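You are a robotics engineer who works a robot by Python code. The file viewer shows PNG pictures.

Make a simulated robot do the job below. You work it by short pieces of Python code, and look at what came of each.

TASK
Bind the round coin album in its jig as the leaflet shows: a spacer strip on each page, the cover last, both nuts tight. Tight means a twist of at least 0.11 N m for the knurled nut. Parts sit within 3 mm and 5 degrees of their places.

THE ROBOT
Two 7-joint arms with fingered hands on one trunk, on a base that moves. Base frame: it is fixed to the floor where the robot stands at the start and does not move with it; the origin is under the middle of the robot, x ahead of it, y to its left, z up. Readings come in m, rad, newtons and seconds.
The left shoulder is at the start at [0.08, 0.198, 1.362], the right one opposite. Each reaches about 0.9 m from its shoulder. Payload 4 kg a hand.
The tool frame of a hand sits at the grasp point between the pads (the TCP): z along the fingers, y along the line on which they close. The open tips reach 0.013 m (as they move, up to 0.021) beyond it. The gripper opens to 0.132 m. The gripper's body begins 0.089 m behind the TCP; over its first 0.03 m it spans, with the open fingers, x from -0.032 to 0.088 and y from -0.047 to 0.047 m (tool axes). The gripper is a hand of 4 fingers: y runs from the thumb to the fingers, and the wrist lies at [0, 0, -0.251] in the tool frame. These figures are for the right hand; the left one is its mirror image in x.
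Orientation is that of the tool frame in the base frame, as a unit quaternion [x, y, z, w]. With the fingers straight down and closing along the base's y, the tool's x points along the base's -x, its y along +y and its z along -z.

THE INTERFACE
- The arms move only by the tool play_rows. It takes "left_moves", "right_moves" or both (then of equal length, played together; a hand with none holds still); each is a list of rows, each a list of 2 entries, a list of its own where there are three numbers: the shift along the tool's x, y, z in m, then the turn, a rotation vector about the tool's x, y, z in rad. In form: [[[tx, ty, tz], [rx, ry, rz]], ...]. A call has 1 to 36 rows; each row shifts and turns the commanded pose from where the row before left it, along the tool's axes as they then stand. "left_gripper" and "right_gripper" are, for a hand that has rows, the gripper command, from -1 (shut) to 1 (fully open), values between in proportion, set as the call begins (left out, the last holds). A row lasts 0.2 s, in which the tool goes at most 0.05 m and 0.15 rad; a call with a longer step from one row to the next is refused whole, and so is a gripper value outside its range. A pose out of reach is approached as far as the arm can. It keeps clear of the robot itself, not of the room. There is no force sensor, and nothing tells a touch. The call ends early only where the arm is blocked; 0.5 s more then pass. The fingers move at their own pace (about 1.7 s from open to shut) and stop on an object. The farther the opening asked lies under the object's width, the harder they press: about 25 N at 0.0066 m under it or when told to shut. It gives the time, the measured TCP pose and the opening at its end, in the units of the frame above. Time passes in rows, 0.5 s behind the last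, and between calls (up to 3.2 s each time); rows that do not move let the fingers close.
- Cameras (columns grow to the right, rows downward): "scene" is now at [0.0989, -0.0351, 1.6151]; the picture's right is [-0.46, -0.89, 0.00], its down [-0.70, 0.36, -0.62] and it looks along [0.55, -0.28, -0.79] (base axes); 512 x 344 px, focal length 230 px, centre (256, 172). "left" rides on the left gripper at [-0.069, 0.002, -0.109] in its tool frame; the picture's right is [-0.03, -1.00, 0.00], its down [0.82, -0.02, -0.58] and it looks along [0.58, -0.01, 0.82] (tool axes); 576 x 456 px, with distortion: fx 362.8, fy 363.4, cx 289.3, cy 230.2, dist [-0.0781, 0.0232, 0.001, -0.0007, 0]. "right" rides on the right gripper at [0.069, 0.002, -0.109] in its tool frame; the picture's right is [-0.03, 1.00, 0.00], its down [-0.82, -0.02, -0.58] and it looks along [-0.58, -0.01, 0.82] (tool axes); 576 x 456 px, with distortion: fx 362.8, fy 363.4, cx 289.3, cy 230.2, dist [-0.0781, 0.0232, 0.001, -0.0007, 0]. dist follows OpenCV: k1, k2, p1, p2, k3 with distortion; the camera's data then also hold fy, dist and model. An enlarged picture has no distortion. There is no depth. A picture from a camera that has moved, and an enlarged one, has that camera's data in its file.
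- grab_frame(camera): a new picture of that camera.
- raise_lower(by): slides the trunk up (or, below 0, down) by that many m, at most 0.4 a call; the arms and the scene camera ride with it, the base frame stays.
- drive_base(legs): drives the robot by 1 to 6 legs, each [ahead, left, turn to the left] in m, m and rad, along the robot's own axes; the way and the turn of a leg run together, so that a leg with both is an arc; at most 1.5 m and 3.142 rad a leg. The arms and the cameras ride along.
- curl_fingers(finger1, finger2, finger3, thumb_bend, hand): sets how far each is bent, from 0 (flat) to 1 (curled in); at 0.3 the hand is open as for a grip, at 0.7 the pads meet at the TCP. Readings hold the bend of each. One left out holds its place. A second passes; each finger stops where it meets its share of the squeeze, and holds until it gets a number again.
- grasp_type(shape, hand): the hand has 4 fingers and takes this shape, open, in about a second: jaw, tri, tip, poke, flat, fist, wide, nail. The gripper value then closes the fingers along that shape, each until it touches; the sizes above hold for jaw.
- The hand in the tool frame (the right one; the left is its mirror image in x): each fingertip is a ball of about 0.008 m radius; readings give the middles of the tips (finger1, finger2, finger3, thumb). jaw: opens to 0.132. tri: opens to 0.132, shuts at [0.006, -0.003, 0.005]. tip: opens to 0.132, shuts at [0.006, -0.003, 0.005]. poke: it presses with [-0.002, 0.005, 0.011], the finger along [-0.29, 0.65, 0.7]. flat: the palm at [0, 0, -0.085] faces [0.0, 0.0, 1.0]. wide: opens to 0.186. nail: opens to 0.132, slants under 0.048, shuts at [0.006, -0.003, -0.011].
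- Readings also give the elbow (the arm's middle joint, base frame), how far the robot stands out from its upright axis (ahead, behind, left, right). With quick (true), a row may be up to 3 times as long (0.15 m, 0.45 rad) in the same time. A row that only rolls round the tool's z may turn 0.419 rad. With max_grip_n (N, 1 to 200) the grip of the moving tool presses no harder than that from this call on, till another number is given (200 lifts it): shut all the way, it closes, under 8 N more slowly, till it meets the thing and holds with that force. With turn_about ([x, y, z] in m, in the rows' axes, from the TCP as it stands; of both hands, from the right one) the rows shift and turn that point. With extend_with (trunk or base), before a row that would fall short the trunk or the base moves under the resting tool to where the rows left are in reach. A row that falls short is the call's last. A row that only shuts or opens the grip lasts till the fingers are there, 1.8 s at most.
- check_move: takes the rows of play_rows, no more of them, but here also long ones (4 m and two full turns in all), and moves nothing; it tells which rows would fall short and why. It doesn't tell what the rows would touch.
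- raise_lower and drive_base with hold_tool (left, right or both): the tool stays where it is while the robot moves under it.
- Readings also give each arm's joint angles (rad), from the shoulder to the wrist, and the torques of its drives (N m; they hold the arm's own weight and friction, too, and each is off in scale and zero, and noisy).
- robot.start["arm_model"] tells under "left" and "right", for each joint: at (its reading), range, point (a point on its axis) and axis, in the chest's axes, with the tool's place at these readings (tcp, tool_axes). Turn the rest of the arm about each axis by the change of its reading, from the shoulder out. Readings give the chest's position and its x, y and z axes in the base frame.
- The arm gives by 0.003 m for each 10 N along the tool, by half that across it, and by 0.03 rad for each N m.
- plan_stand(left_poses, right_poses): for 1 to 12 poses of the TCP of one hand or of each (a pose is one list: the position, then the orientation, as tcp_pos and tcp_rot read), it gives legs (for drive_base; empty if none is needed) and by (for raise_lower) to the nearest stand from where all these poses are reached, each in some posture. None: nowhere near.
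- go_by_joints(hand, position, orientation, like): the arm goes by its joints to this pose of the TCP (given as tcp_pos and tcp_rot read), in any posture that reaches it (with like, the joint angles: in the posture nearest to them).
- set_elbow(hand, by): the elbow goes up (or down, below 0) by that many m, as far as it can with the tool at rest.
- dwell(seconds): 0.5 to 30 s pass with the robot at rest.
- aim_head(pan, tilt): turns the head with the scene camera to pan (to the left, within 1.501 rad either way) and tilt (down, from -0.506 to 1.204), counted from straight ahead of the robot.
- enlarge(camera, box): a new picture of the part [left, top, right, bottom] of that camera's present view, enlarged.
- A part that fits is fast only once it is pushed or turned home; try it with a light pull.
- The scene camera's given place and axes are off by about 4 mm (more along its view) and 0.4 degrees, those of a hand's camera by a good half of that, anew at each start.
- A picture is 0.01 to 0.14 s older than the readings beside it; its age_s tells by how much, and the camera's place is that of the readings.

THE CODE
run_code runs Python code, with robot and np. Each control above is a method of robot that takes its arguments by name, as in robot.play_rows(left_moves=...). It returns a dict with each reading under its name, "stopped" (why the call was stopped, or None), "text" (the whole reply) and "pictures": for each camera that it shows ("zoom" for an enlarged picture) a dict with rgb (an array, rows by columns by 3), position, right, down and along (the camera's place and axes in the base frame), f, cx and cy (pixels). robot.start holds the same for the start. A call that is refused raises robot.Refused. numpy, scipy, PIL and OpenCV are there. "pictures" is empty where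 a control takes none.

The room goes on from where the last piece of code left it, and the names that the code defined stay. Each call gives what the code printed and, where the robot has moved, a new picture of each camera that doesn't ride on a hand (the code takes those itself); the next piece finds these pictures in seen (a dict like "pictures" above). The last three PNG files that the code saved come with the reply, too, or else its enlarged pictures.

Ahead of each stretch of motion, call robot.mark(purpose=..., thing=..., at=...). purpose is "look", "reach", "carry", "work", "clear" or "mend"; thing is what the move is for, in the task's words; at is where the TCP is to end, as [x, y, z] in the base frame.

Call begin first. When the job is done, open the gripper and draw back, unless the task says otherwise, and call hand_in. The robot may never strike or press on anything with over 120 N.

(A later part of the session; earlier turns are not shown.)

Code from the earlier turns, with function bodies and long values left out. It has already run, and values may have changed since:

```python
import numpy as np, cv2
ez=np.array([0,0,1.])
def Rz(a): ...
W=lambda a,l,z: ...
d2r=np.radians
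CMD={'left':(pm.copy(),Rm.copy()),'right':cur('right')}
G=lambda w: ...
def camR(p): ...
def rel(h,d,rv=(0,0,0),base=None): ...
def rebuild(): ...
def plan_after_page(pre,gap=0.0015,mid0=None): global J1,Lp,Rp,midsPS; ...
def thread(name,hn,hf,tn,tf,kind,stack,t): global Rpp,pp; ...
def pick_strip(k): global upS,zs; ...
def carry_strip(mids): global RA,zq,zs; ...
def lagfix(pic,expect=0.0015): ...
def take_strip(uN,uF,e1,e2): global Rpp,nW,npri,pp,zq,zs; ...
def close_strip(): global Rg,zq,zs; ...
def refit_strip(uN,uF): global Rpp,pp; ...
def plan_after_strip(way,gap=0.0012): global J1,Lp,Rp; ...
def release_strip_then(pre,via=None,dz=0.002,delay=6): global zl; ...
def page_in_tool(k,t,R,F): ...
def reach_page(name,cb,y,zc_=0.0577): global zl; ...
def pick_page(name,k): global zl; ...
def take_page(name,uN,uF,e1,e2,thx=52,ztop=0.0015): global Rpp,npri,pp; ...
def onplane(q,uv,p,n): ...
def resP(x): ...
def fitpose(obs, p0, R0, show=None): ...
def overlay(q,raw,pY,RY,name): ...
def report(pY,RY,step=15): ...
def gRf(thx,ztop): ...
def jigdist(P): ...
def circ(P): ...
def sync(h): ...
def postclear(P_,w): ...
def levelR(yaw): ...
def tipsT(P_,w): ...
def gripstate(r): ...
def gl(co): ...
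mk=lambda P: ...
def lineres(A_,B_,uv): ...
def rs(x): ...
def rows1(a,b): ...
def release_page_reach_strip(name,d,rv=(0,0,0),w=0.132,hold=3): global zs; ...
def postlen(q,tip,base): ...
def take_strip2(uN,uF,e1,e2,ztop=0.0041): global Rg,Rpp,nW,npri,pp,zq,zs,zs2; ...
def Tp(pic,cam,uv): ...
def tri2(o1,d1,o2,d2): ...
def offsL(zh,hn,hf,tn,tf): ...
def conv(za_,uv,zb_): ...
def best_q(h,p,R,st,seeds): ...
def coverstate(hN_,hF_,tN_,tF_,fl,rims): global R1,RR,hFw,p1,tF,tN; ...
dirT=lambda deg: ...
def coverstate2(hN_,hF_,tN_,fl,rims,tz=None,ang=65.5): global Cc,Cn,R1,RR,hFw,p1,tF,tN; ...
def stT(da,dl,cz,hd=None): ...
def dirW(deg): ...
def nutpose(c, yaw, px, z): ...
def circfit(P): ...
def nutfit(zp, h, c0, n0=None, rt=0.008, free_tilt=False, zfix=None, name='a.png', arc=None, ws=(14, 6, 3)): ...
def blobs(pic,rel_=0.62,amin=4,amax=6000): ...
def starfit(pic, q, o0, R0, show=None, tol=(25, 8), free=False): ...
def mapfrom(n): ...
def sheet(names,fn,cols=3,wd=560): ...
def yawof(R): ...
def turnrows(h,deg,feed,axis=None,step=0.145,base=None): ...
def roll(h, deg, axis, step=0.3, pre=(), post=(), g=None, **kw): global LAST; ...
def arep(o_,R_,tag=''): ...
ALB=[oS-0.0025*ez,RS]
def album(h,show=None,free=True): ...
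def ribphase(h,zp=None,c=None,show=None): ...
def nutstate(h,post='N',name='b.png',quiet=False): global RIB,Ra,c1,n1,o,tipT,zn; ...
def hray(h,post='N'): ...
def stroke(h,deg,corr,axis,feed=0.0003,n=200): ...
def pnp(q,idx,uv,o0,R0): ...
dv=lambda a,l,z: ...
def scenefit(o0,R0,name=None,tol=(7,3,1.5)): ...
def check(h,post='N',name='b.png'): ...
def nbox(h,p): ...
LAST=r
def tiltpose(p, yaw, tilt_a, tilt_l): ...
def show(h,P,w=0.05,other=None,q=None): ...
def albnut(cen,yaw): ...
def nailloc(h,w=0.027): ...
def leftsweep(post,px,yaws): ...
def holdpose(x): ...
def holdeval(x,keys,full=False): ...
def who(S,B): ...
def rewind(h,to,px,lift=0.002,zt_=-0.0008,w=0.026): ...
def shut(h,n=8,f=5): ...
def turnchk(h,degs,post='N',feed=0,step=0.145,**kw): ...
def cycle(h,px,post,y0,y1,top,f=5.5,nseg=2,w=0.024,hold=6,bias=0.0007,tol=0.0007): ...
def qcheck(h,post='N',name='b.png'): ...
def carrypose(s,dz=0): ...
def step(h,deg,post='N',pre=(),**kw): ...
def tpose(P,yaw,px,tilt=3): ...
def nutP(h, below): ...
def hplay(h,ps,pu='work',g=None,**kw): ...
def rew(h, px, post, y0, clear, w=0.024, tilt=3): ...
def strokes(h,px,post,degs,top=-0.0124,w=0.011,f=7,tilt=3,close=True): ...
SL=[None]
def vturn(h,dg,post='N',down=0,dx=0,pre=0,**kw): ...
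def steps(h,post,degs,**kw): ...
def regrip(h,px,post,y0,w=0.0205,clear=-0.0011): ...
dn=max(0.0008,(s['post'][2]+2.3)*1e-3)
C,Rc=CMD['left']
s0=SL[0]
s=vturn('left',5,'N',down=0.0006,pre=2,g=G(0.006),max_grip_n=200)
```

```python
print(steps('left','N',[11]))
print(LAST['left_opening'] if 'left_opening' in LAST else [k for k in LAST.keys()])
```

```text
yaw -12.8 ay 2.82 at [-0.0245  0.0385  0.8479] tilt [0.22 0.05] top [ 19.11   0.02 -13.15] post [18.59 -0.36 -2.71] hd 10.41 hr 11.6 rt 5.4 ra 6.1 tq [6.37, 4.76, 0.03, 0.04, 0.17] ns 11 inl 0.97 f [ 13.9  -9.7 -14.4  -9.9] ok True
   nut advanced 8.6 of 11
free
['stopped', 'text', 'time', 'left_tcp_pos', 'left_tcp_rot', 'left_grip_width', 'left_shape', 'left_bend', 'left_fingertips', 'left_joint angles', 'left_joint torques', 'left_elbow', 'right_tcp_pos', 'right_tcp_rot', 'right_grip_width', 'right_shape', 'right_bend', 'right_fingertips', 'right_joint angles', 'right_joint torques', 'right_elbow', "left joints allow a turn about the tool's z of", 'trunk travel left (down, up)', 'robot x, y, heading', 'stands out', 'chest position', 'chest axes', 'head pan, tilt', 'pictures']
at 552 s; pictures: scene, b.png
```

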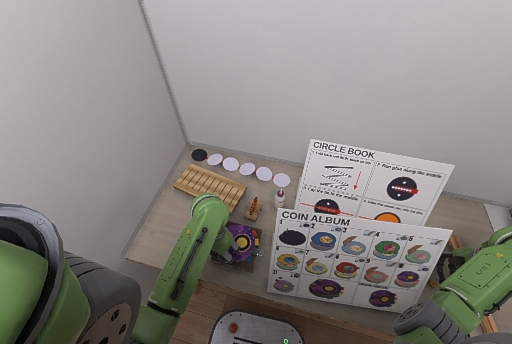

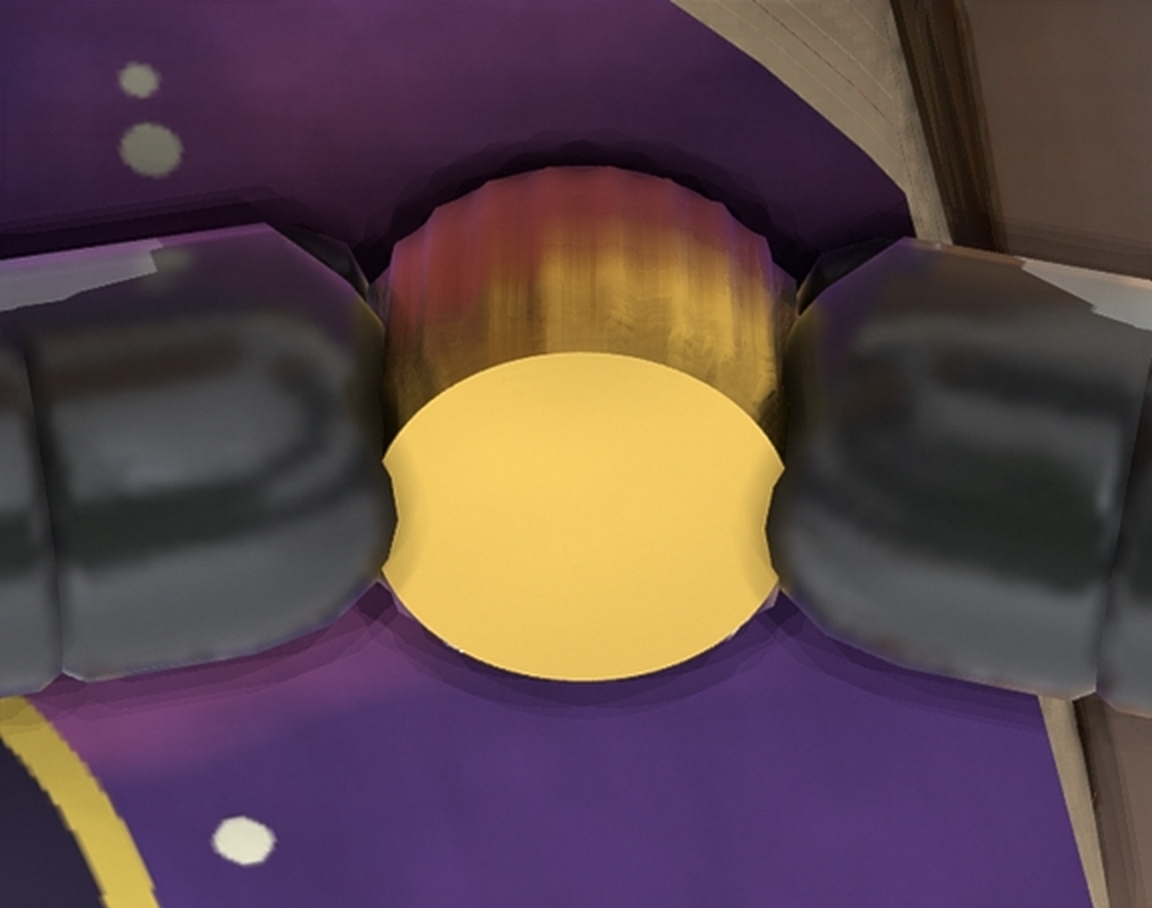

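```python
print(steps('left','N',[11,11,11,11]))
```

```text
yaw -24.3 ay 2.65 at [-0.0248  0.0388  0.8484] tilt [0.2 0. ] top [ 20.01   0.31 -13.31] post [19.78  0.35 -2.88] hd 10.4 hr 11.27 rt 7.8 ra 4.8 tq [6.36, 5.48, 0.11, 0.3, 0.19] ns 12 inl 0.95 f [ 13.9  -9.7 -14.4  -9.9] ok True
   nut advanced -1.3 of 11
stuck
at 553 s; pictures: scene, b.png
```

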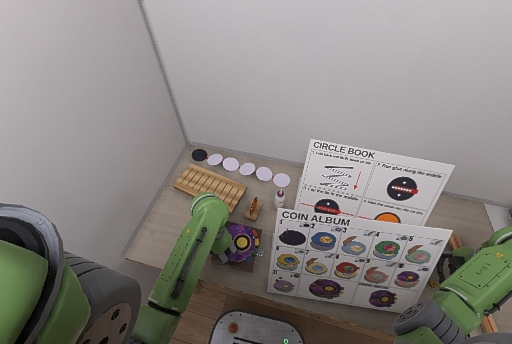

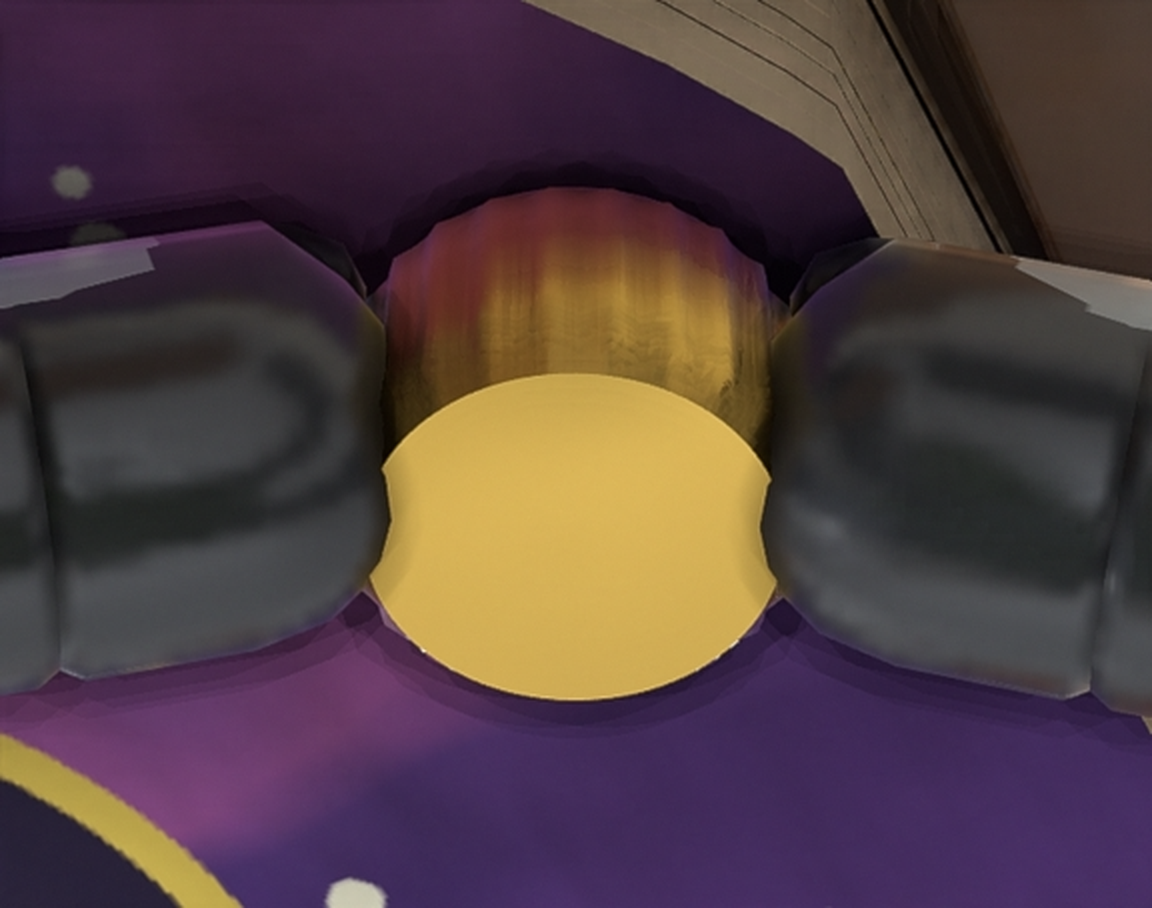

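```python
print(steps('left','N',[5]))
print(LAST['left_grip_width'],LAST['left_fingertips'],LAST['left_joint torques'])
```

```text
yaw -29.3 ay 2.02 at [-0.0237  0.0383  0.8458] tilt [0.3  0.09] top [ 19.95  -0.06 -13.17] post [19.68  0.15 -2.28] hd 10.86 hr 11.73 rt 7.6 ra 8.9 tq [6.38, 5.62, 0.22, 0.36, 0.24] ns 9 inl 0.94 f [ 13.9  -9.7 -14.4  -9.9] ok True
   nut advanced 4.1 of 5
free
0.0085 [[-0.0176, 0.0104, -0.0105], [0.0177, 0.0139, -0.0097], [0.0177, -0.0144, -0.0099], [-0.0186, -0.0119, -0.0113]] [-0.93, 0.05, 6.38, 5.62, 0.22, 0.36, 0.24]
at 554 s; pictures: scene, b.png
```

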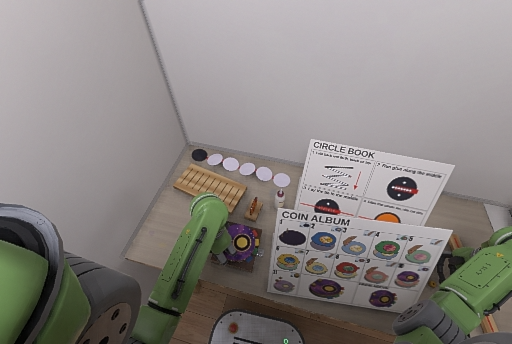

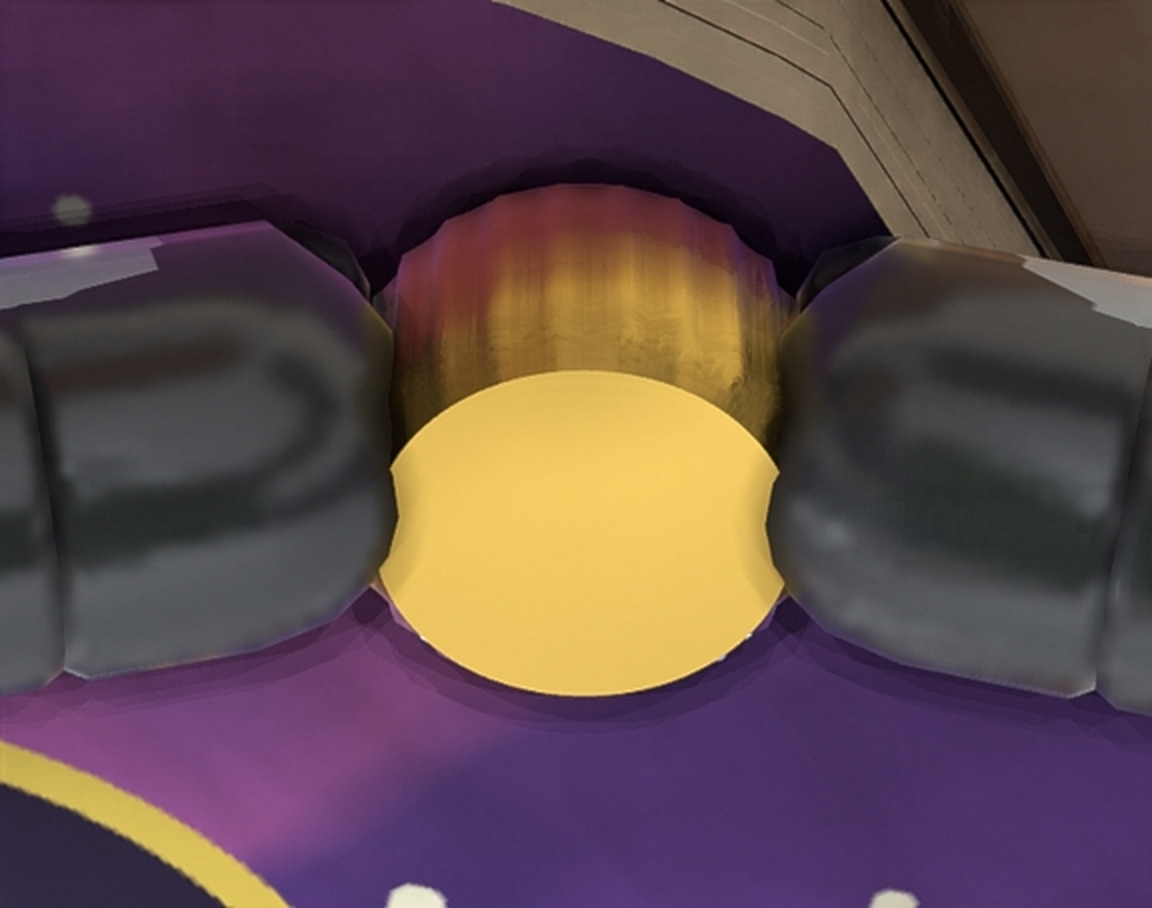

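```python
print(steps('left','N',[6,6,6,6]))
```

```text
yaw -34.9 ay 1.62 at [-0.0244  0.0393  0.8463] tilt [0.4  0.01] top [ 20.25  -0.3  -13.02] post [19.89 -0.48 -2.67] hd 10.32 hr 11.2 rt 7.1 ra 13.6 tq [6.34, 5.46, 0.33, 0.29, 0.11] ns 8 inl 0.93 f [ 13.9  -9.7 -14.4  -9.9] ok True
   nut advanced 4.7 of 6
yaw -40.9 ay 0.37 at [-0.0217  0.0388  0.847 ] tilt [0.4  0.18] top [ 20.98  -0.53 -13.02] post [20.58 -0.72 -2.29] hd 10.7 hr 11.77 rt 7.1 ra 3.4 tq [6.35, 5.22, 0.44, 0.16, 0.18] ns 9 inl 0.94 f [ 13.9  -9.7 -14.4  -9.9] ok True
   nut advanced 4.8 of 6
CHANGE
bad
at 557 s; pictures: scene, b.png
```

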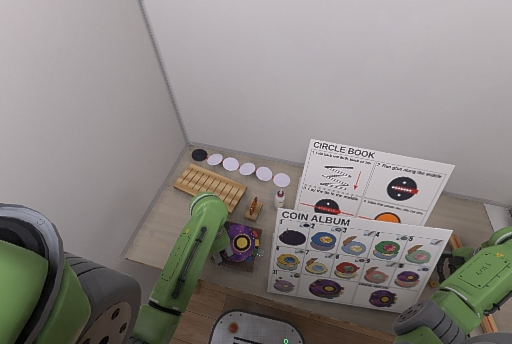

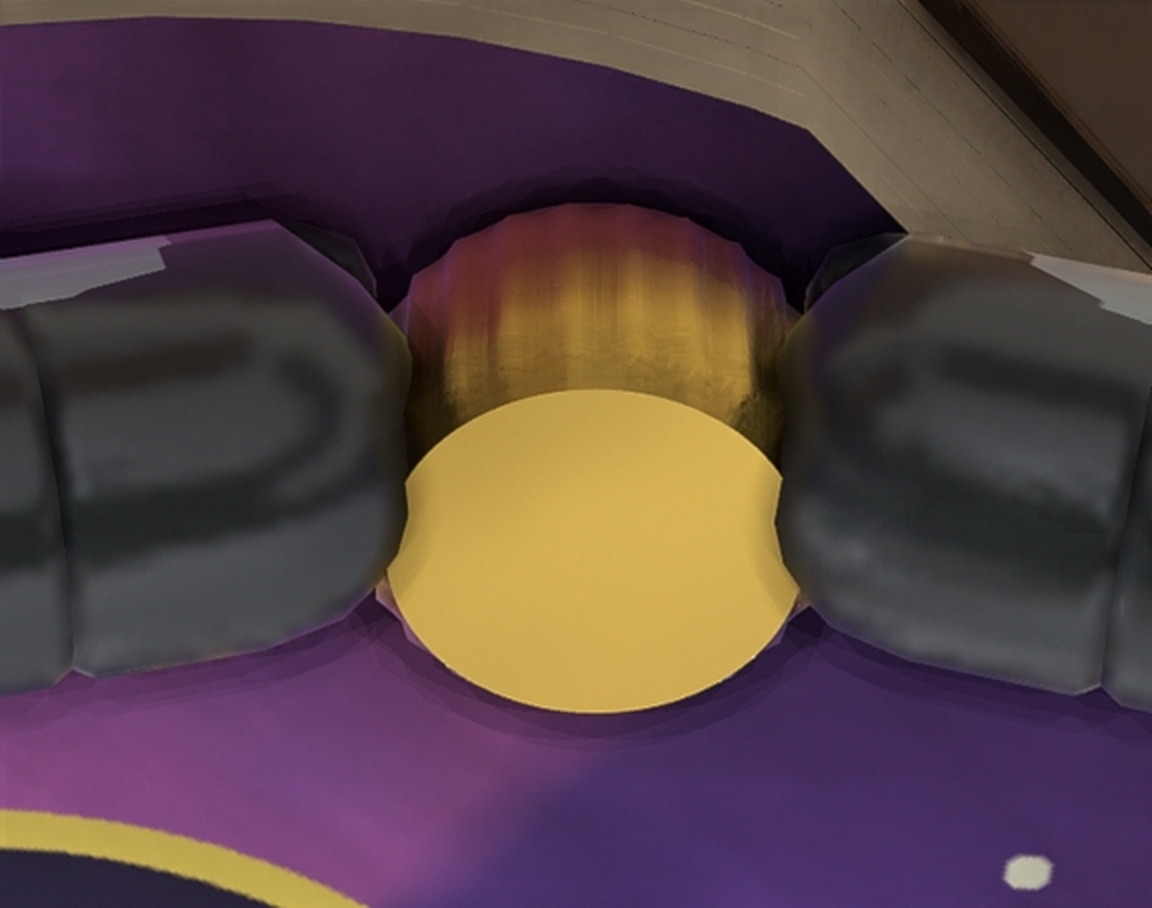

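```python
s=regrip('left',0.0182,'N',20)
```

```text
yaw 20.0 ay 0.07 at [-0.022   0.0384  0.8471] tilt [ 0.41 -0.08] top [ 19.28  -1.87 -13.83] post [19.23 -1.77 -3.21] hd 10.61 hr 11.28 rt 9.1 ra 4.1 tq [7.73, 6.14, 0.25, 0.05, 0.15] ns 9 inl 0.98 f [ 18.  -10.8 -18.8 -10.5] ok True
yaw 20.0 ay 0.13 at [-0.0221  0.0394  0.847 ] tilt [ 0.25 -0.13] top [ 17.91  -2.02 -12.84] post [17.81 -1.89 -2.43] hd 10.38 hr 11.18 rt 9.1 ra 4.2 tq [8.08, 6.0, 0.15, -0.22, 0.19] ns 10 inl 0.98 f [ 18.  -10.8 -18.8 -10.5] ok True
yaw 20.0 ay 0.06 at [-0.0228  0.0392  0.8464] tilt [0.06 0.04] top [ 17.78  -1.93 -11.9 ] post [17.59 -1.78 -1.49] hd 10.38 hr 11.32 rt 9.0 ra 4.0 tq [7.75, 6.4, 0.05, -0.15, 0.24] ns 10 inl 0.97 f [ 18.  -10.8 -18.8 -10.5] ok True
yaw 20.0 ay 0.18 at [-0.0208  0.0391  0.8458] tilt [0.32 0.01] top [ 17.58  -0.77 -11.08] post [17.6  -0.62 -0.48] hd 10.59 hr 11.23 rt 8.9 ra 4.0 tq [7.31, 6.47, 0.71, 0.29, 0.16] ns 9 inl 0.94 f [ 15.3 -11.1 -16.3  -9.2] ok True
at 562 s; pictures: scene, b.png
```

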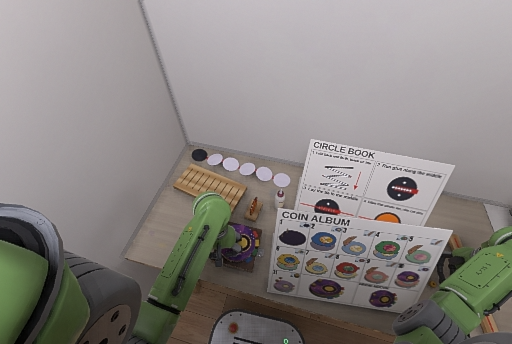

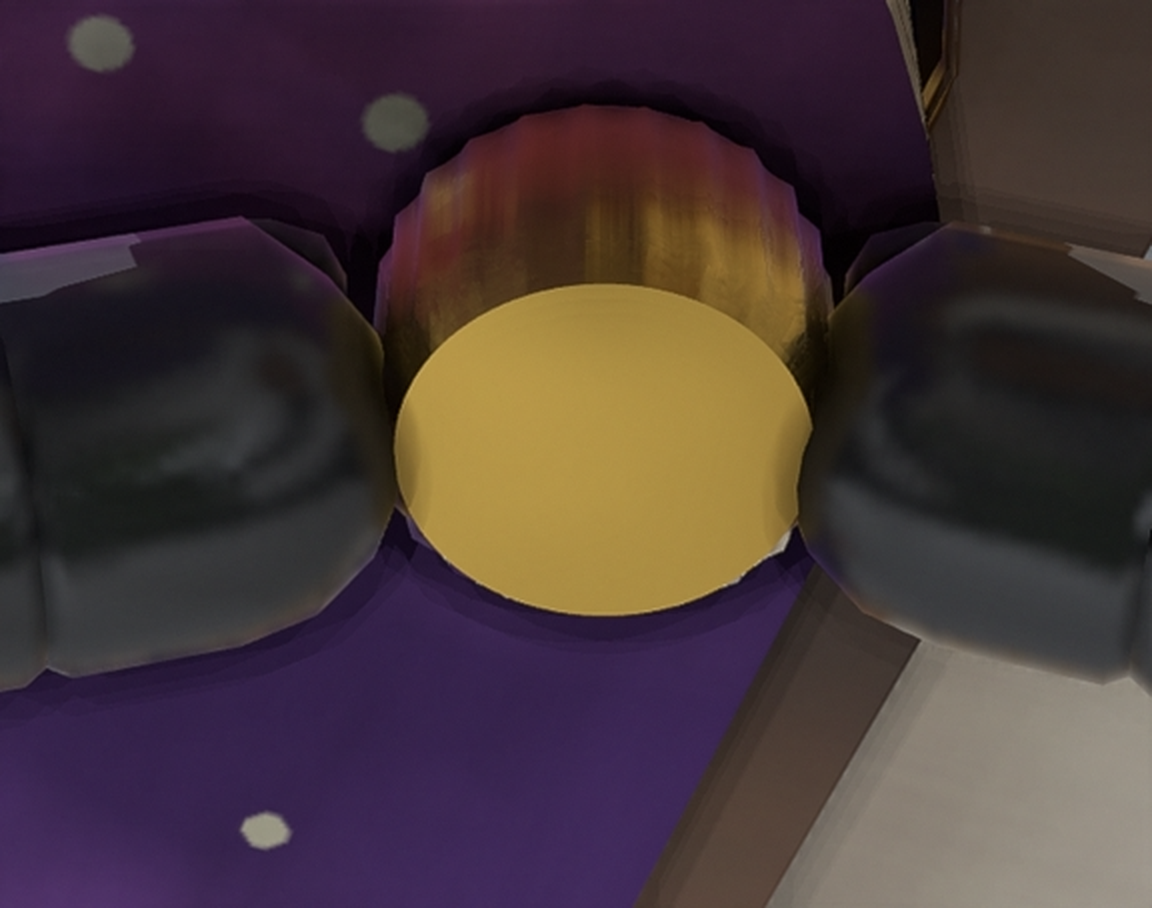

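```python
CMD['left']=(CMD['left'][0]+CMD['left'][1]@np.array([0,-0.001,0]),CMD['left'][1]) if False else CMD['left']
p=rel('left',[0,-0.001,0.0013]);hplay('left',[p,p,p],'work',G(0.0065),max_grip_n=12);s0=SL[0]=qcheck('left','N')
```

```text
yaw 20.0 ay 0.21 at [-0.0229  0.0394  0.8467] tilt [0.25 0.09] top [ 17.16  -0.58 -12.39] post [17.13 -0.43 -1.81] hd 10.57 hr 11.28 rt 8.7 ra 3.8 tq [7.08, 5.73, 0.09, -0.14, 0.23] ns 9 inl 0.92 f [ 14.  -10.5 -14.9  -9.5] ok True
at 563 s; pictures: scene, b.png
```

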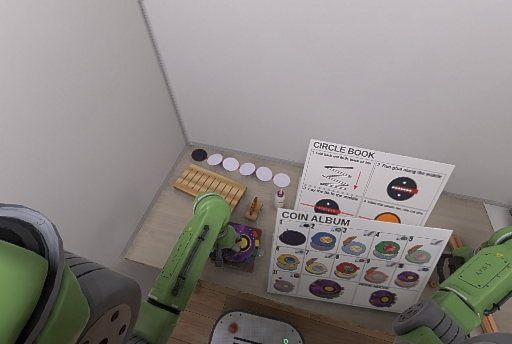

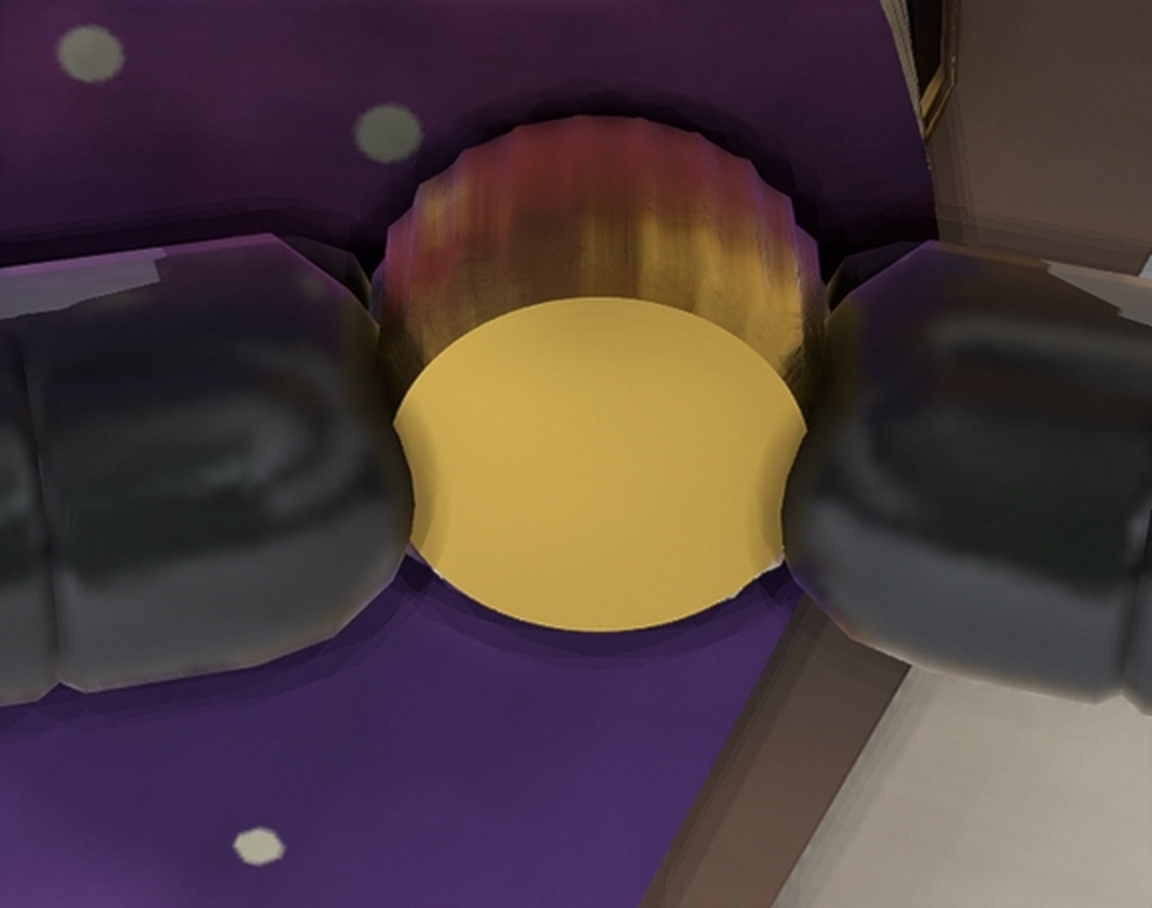

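```python
s=vturn('left',6,'N',down=0.0005,dx=-0.0007,pre=1,g=G(0.006),max_grip_n=200)
print('adv',(s['ra']-s0['ra']+3.5)%15-3.5)
if s['ok'] and abs(s['top'][0]-18)<1.5: print(steps('left','N',[6,6,6]))
```

```text
yaw 13.8 ay 3.32 at [-0.0249  0.0397  0.8476] tilt [ 0.25 -0.08] top [ 14.21  -0.12 -12.57] post [14.02 -0.08 -1.99] hd 10.56 hr 11.4 rt 11.5 ra 1.0 tq [6.34, 4.78, 0.68, -0.7, 0.13] ns 7 inl 0.95 f [ 14.  -10.5 -14.5  -9.8] ok True
adv -2.8
at 564 s; pictures: scene, b.png
```

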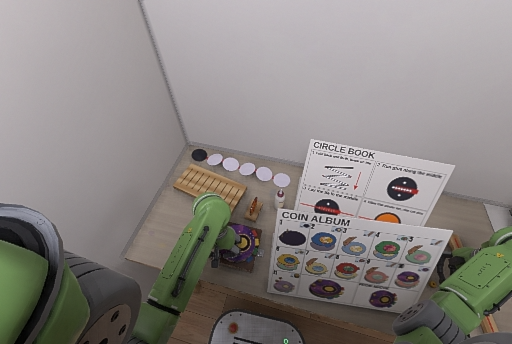

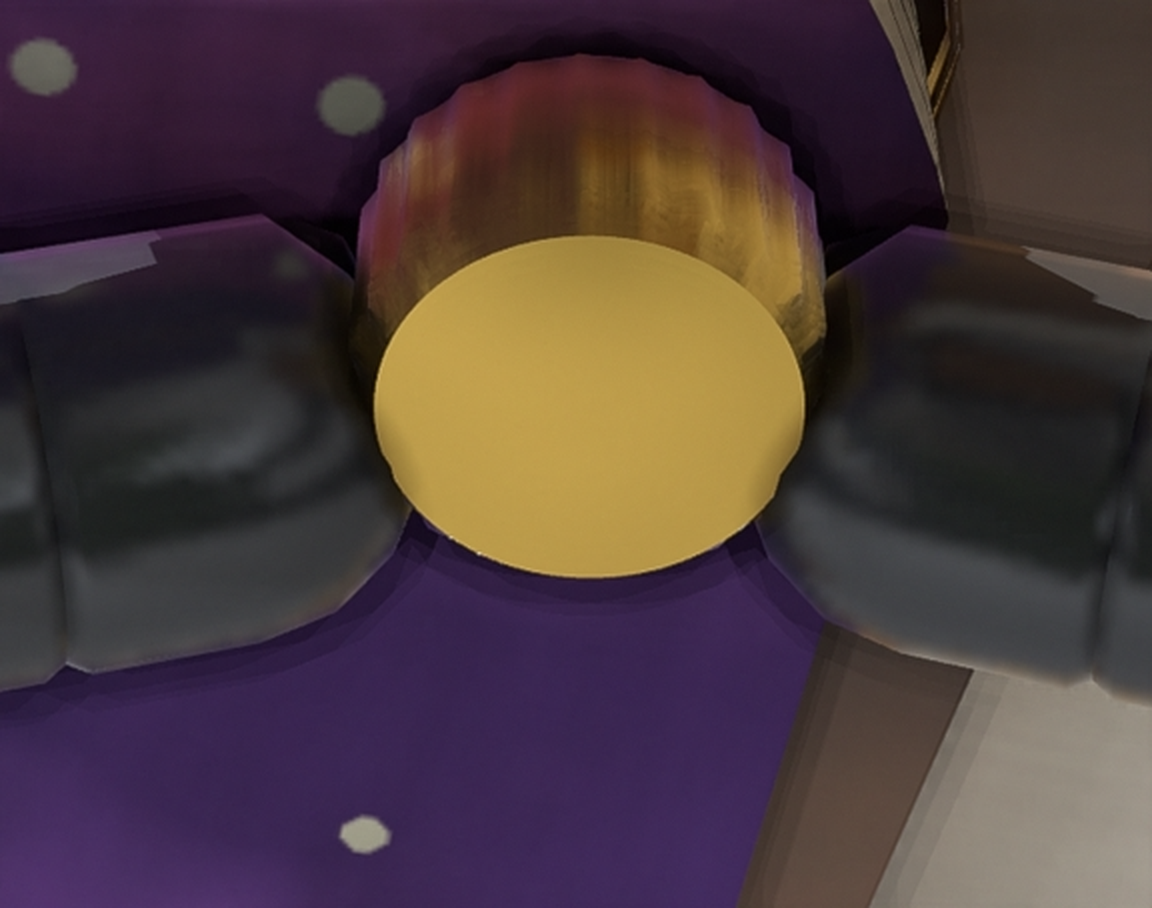

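```python
s=regrip('left',0.0192,'N',14)
```

```text
yaw 13.9 ay 3.01 at [-0.0231  0.0384  0.846 ] tilt [-0.01 -0.01] top [ 22.2    0.32 -12.42] post [22.14  0.58 -1.63] hd 10.77 hr 11.52 rt 12.6 ra 1.6 tq [7.31, 6.4, 0.03, -0.11, 0.15] ns 8 inl 0.96 f [ 18.1 -11.  -18.5 -10.6] ok True
yaw 13.8 ay 2.89 at [-0.0234  0.0389  0.8454] tilt [-0.05  0.03] top [ 20.36   0.42 -12.75] post [20.45  0.69 -1.82] hd 10.91 hr 11.51 rt 12.5 ra 1.5 tq [7.37, 6.51, -0.02, -0.11, 0.18] ns 8 inl 0.95 f [ 18.1 -11.  -18.5 -10.6] ok True
yaw 13.9 ay 2.96 at [-0.0244  0.039   0.847 ] tilt [-0.01  0.06] top [ 19.51   0.58 -12.61] post [19.65  0.86 -1.66] hd 10.95 hr 11.47 rt 12.5 ra 1.5 tq [7.45, 6.33, 0.08, -0.2, 0.23] ns 8 inl 0.95 f [ 18.1 -11.  -18.5 -10.6] ok True
yaw 13.8 ay 2.79 at [-0.0251  0.0373  0.8471] tilt [ 0.36 -0.09] top [ 19.05   0.18 -12.16] post [18.95  0.34 -1.6 ] hd 10.54 hr 11.25 rt 12.6 ra 1.5 tq [7.25, 5.83, -0.18, -0.16, 0.22] ns 9 inl 0.96 f [ 15.3 -10.3 -14.2 -10.2] ok True
at 569 s; pictures: scene, b.png
```

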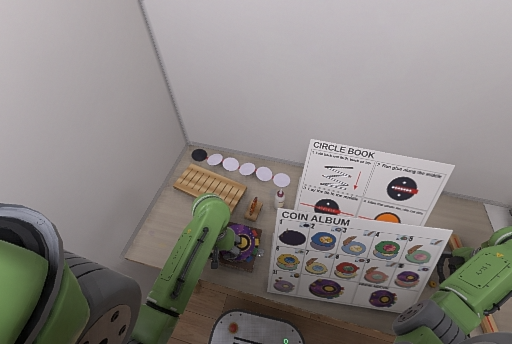

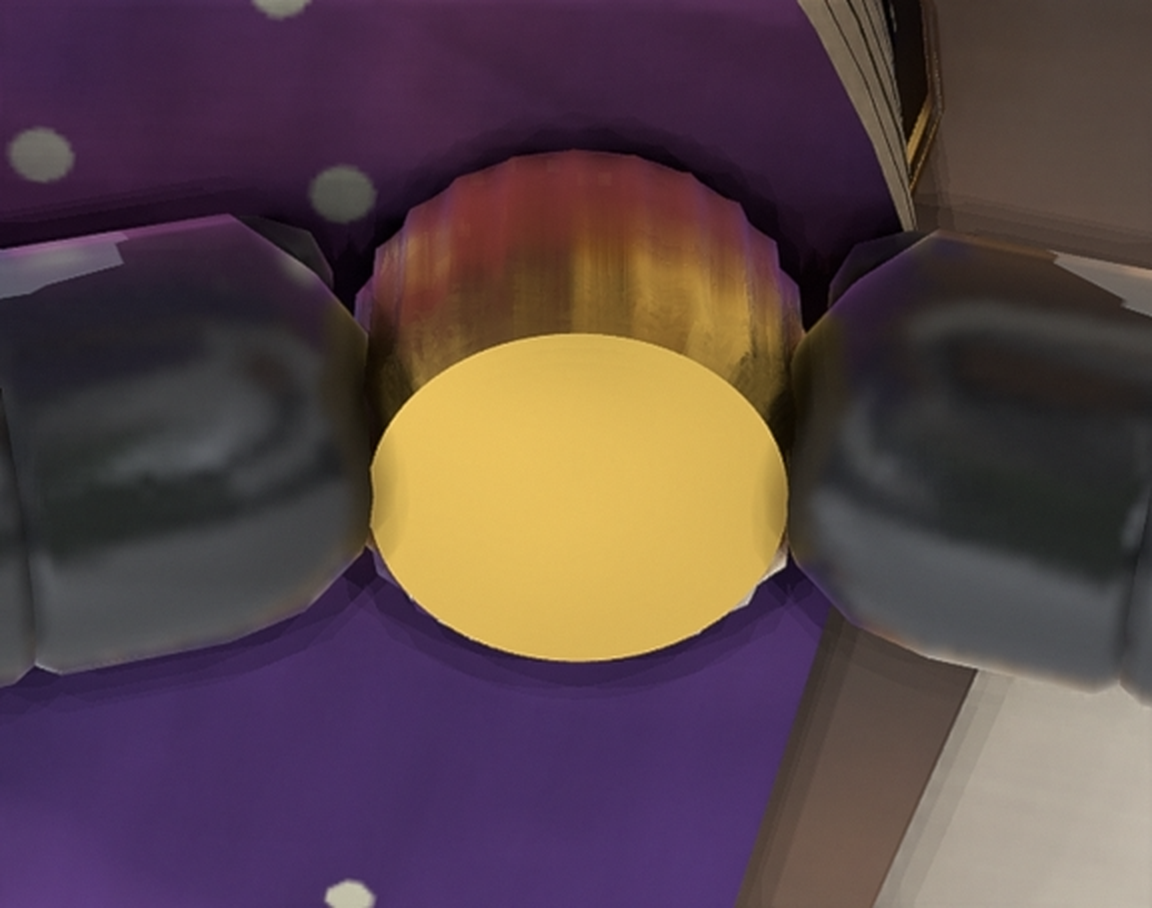

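```python
s0=SL[0]
s=vturn('left',3,'N',down=0.0004,pre=2,g=G(0.0065),max_grip_n=12);print('adv',(s['ra']-s0['ra']+3.5)%15-3.5)
if s['ok'] and 18.3<s['top'][0]<19.8:
    s0=s;s=vturn('left',6,'N',down=0.0004,pre=1,g=G(0.006),max_grip_n=200);print('adv',(s['ra']-s0['ra']+3.5)%15-3.5)
```

```text
yaw 10.9 ay 2.85 at [-0.0229  0.038   0.8466] tilt [-0.12  0.28] top [ 19.91   0.38 -12.91] post [19.9   0.39 -1.91] hd 10.98 hr 11.68 rt 8.9 ra 0.9 tq [6.5, 5.46, -0.4, -0.13, 0.29] ns 8 inl 0.91 f [ 14.3  -9.3 -13.9 -11.2] ok True
adv -0.6000000000000001
at 571 s; pictures: scene, b.png
```

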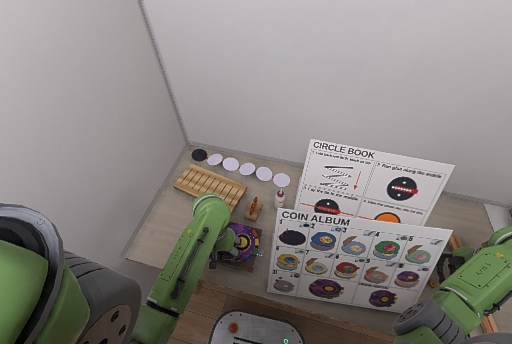

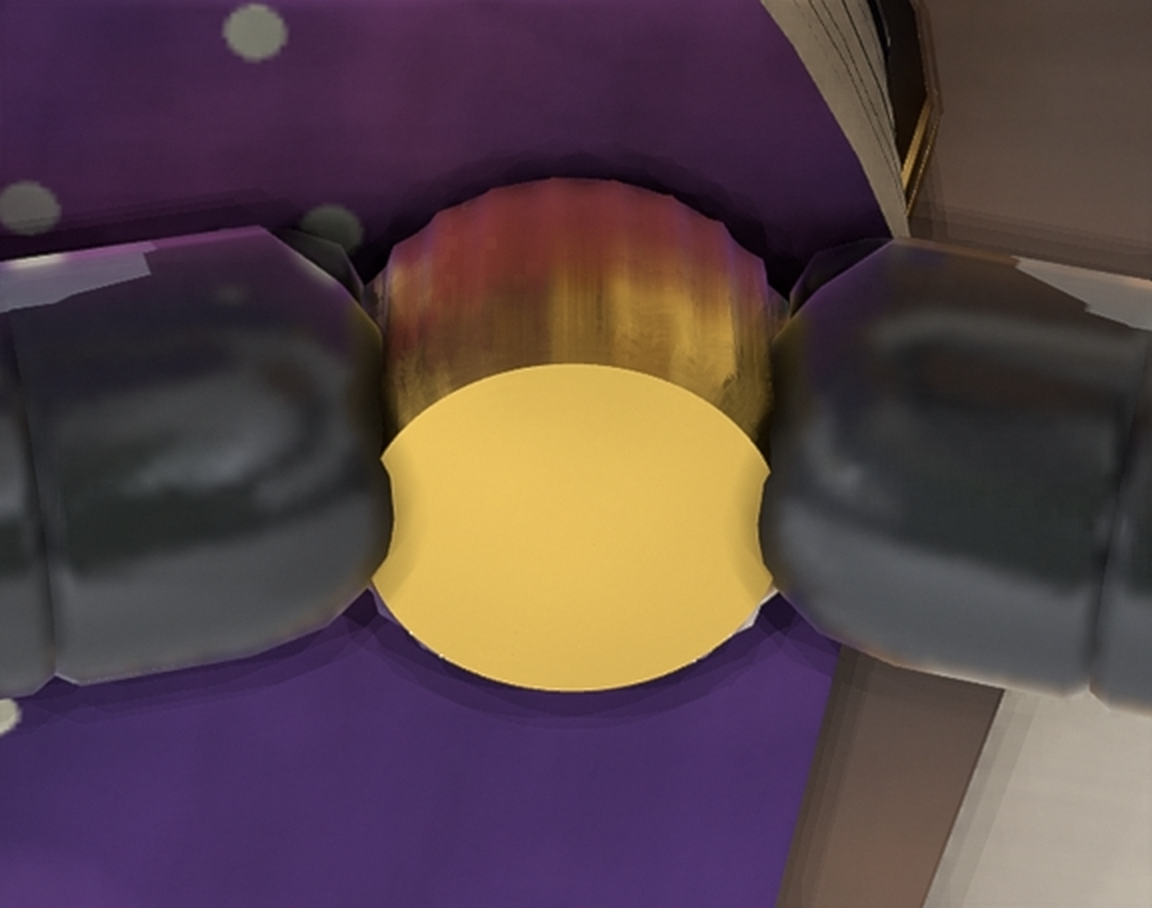

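```python
s0=SL[0];s=vturn('left',6,'N',down=0.0004,dx=0.0004,pre=1,g=G(0.006),max_grip_n=200);print('adv',(s['ra']-s0['ra']+3.5)%15-3.5)
if s['ok'] and abs(s['top'][0]-19)<1.3: print(steps('left','N',[6,6,6]))
```

```text
yaw 5.1 ay 1.84 at [-0.0222  0.0388  0.846 ] tilt [0.13 0.03] top [ 20.72   0.39 -12.76] post [21.14  0.6  -1.45] hd 11.32 hr 11.43 rt 7.9 ra 4.6 tq [6.91, 5.6, -0.24, 0.2, 0.27] ns 7 inl 0.91 f [ 14.3  -9.3 -14.4  -9.2] ok True
adv 3.6999999999999993
at 573 s; pictures: scene, b.png
```

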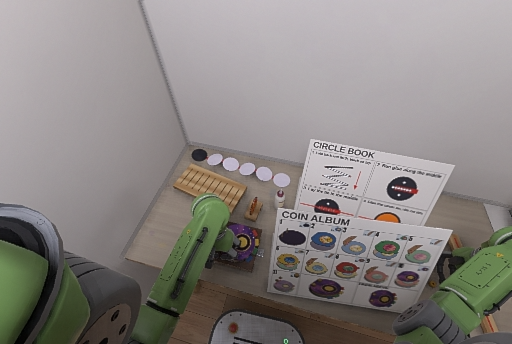

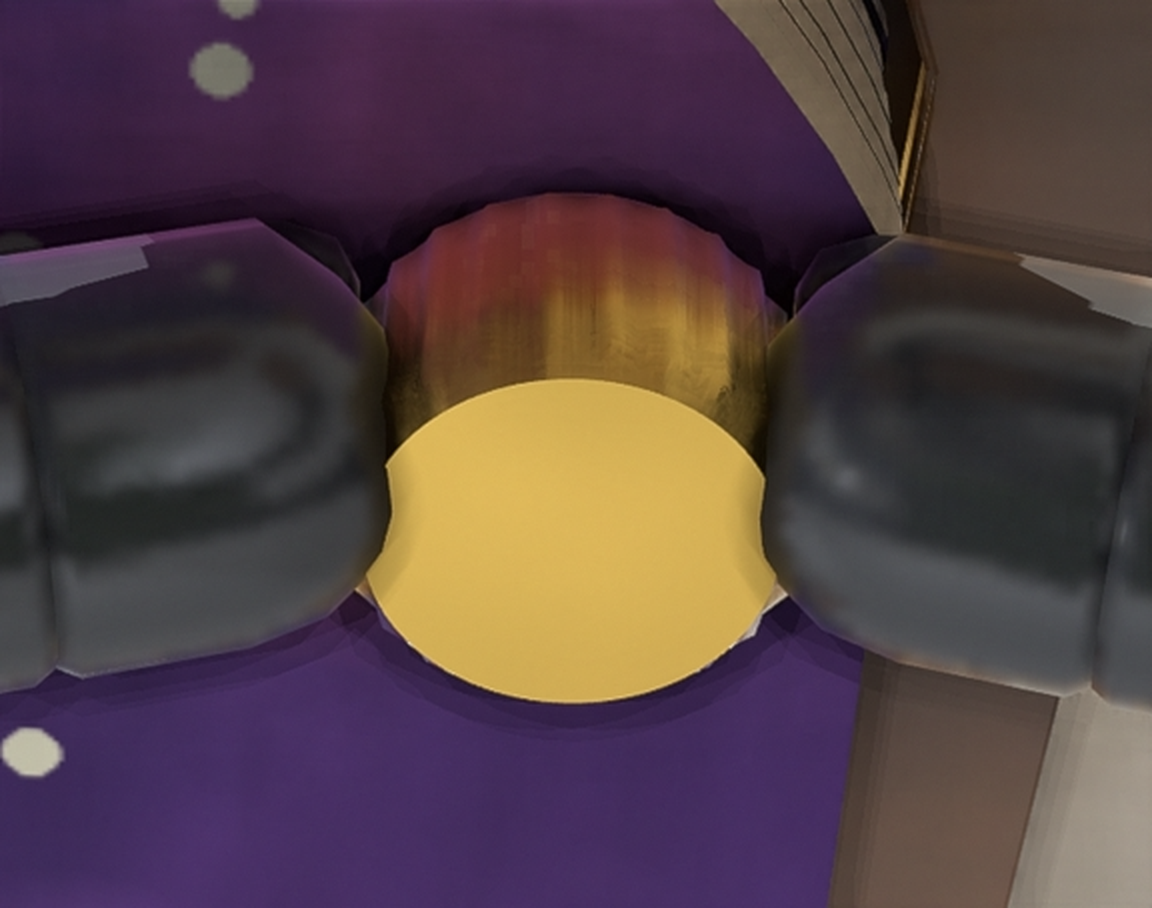

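```python
def fstep(h,post,dg,xe=18.9,k=0.7,down=0):
    s0=SL[0];sg=np.sign(s0['top'][0]);dx=np.clip(k*(s0['top'][0]-sg*xe),-1.3,1.3)*1e-3
    s=vturn(h,dg,post,dx=dx,down=down);adv=(s['ra']-s0['ra']+3.5)%15-3.5;print('   dx',round(dx*1e3,2),'nut advanced',round(adv,1),'album',round(s0['ay']-s['ay'],1),'slip',round((s0['rt']-s['rt']+7.5)%15-7.5,1),'of',dg);return s,adv
s,adv=fstep('left','N',5,down=0.0003)
```

```text
yaw -0.1 ay 1.07 at [-0.0209  0.0392  0.8467] tilt [ 0.39 -0.21] top [ 19.69   0.03 -12.78] post [19.68  0.43 -1.89] hd 10.88 hr 11.5 rt 5.9 ra 7.1 tq [6.87, 5.93, 0.0, 0.43, 0.17] ns 7 inl 0.91 f [ 14.3  -9.3 -14.4  -9.2] ok True
   dx 1.27 nut advanced 2.5 album 0.8 slip 2.0 of 5
at 573 s; pictures: scene, b.png
```

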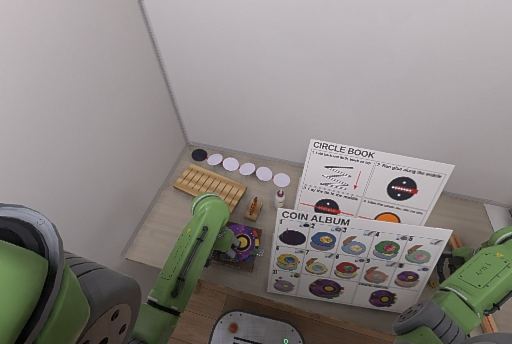

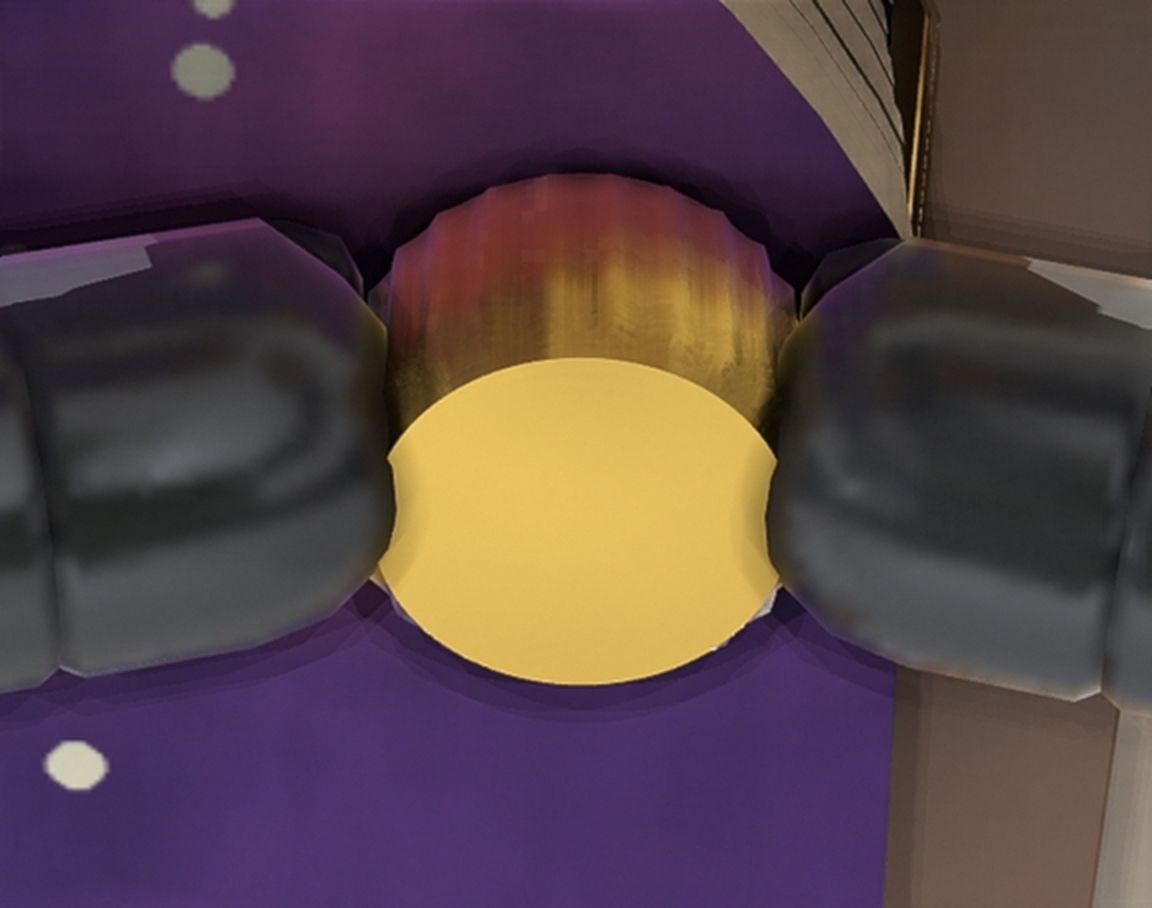

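```python
def floop(h,post,degs,xe=18.9,**kw):
    tot=0;advs=[]
    for dg in degs:
        s,adv=fstep(h,post,dg,xe,**kw);tot+=adv;advs.append(adv)
        if not s['ok'] or abs(abs(s['top'][0])-xe)>2.0 or np.abs(s['tilt']).max()>1.1 or abs(s['ay'])>3.4:print('CHANGE');break
        if len(advs)>=2 and advs[-1]+advs[-2]<1.5:print('stuck');break
    print('total',round(tot,1));return tot
floop('left','N',[6,6,6,6,6])
```

```text
yaw -6.2 ay 0.12 at [-0.0208  0.0393  0.8473] tilt [3.72 2.78] top [ 20.55  -0.09 -12.93] post [21.19  0.28 -3.35] hd 9.58 hr 8.81 rt 5.9 ra 12.2 tq [6.92, 5.69, 0.0, 0.33, 0.11] ns 5 inl 0.51 f [ 14.3  -9.3 -14.4  -9.2] ok False
   dx 0.55 nut advanced 5.1 album 1.0 slip 0.0 of 6
CHANGE
total 5.1
at 575 s; pictures: scene, b.png
```

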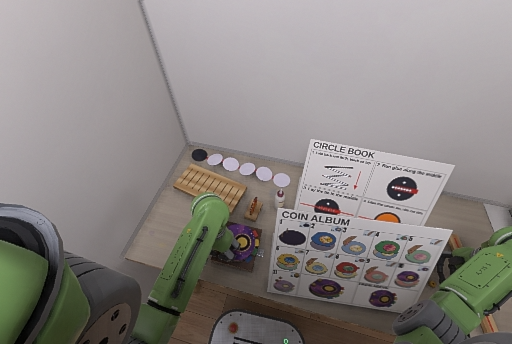

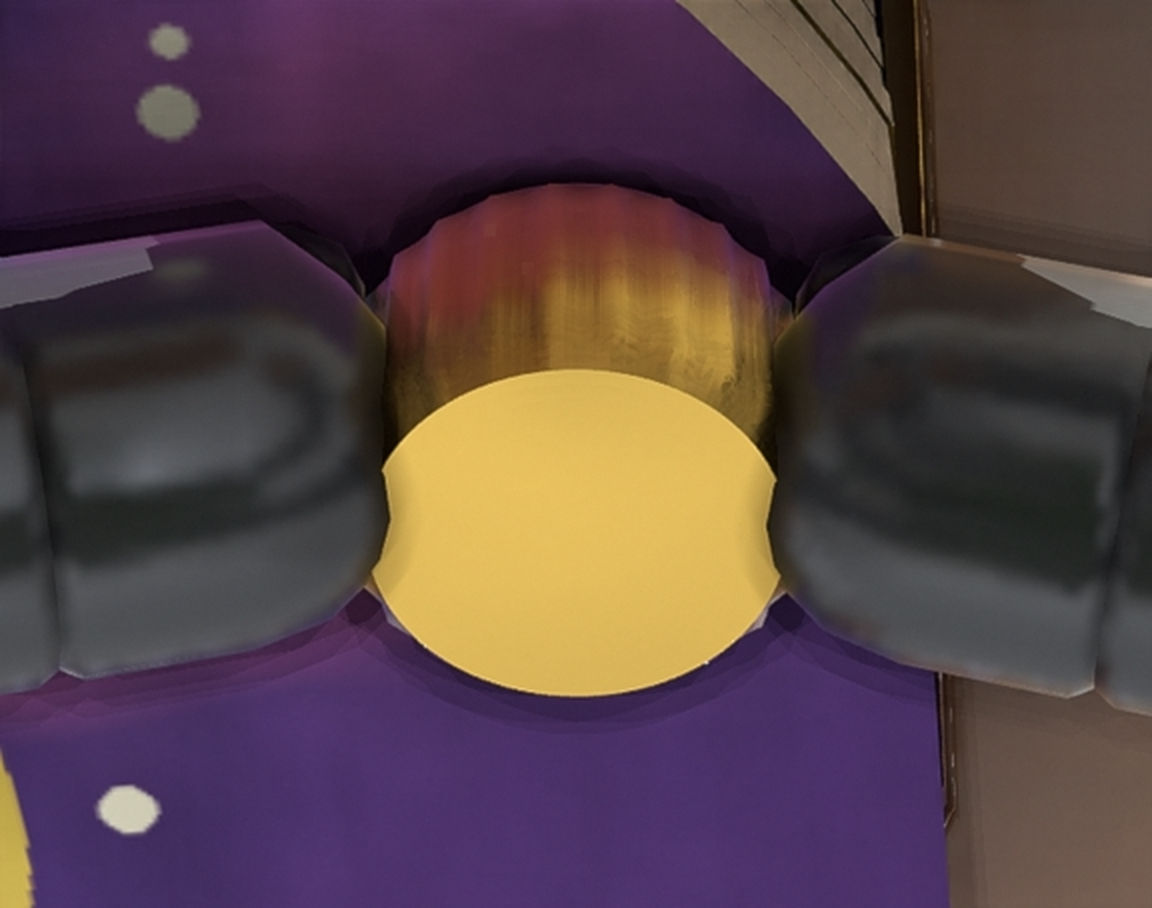

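```python
ALB[0]=W(-0.0208,0.0393,0.8467);ALB[1]=Rz(d2r(0.12-yawof(np.array([[ 0.9599,0.2804,0],[-0.2804,0.9599,0],[0,0,1.]]))))@np.array([[ 0.9599,0.2804,0],[-0.2804,0.9599,0],[0,0,1.]])
SL[0]=qcheck('left','N')
```

```text
yaw -6.2 ay 0.24 at [-0.022   0.0392  0.8462] tilt [0.35 0.1 ] top [ 20.03   0.14 -13.11] post [20.02  0.48 -2.18] hd 10.91 hr 11.55 rt 7.7 ra 14.1 tq [6.92, 5.69, 0.0, 0.33, 0.11] ns 7 inl 0.95 f [ 14.3  -9.3 -14.4  -9.2] ok True
at 578 s; pictures: b.png
```

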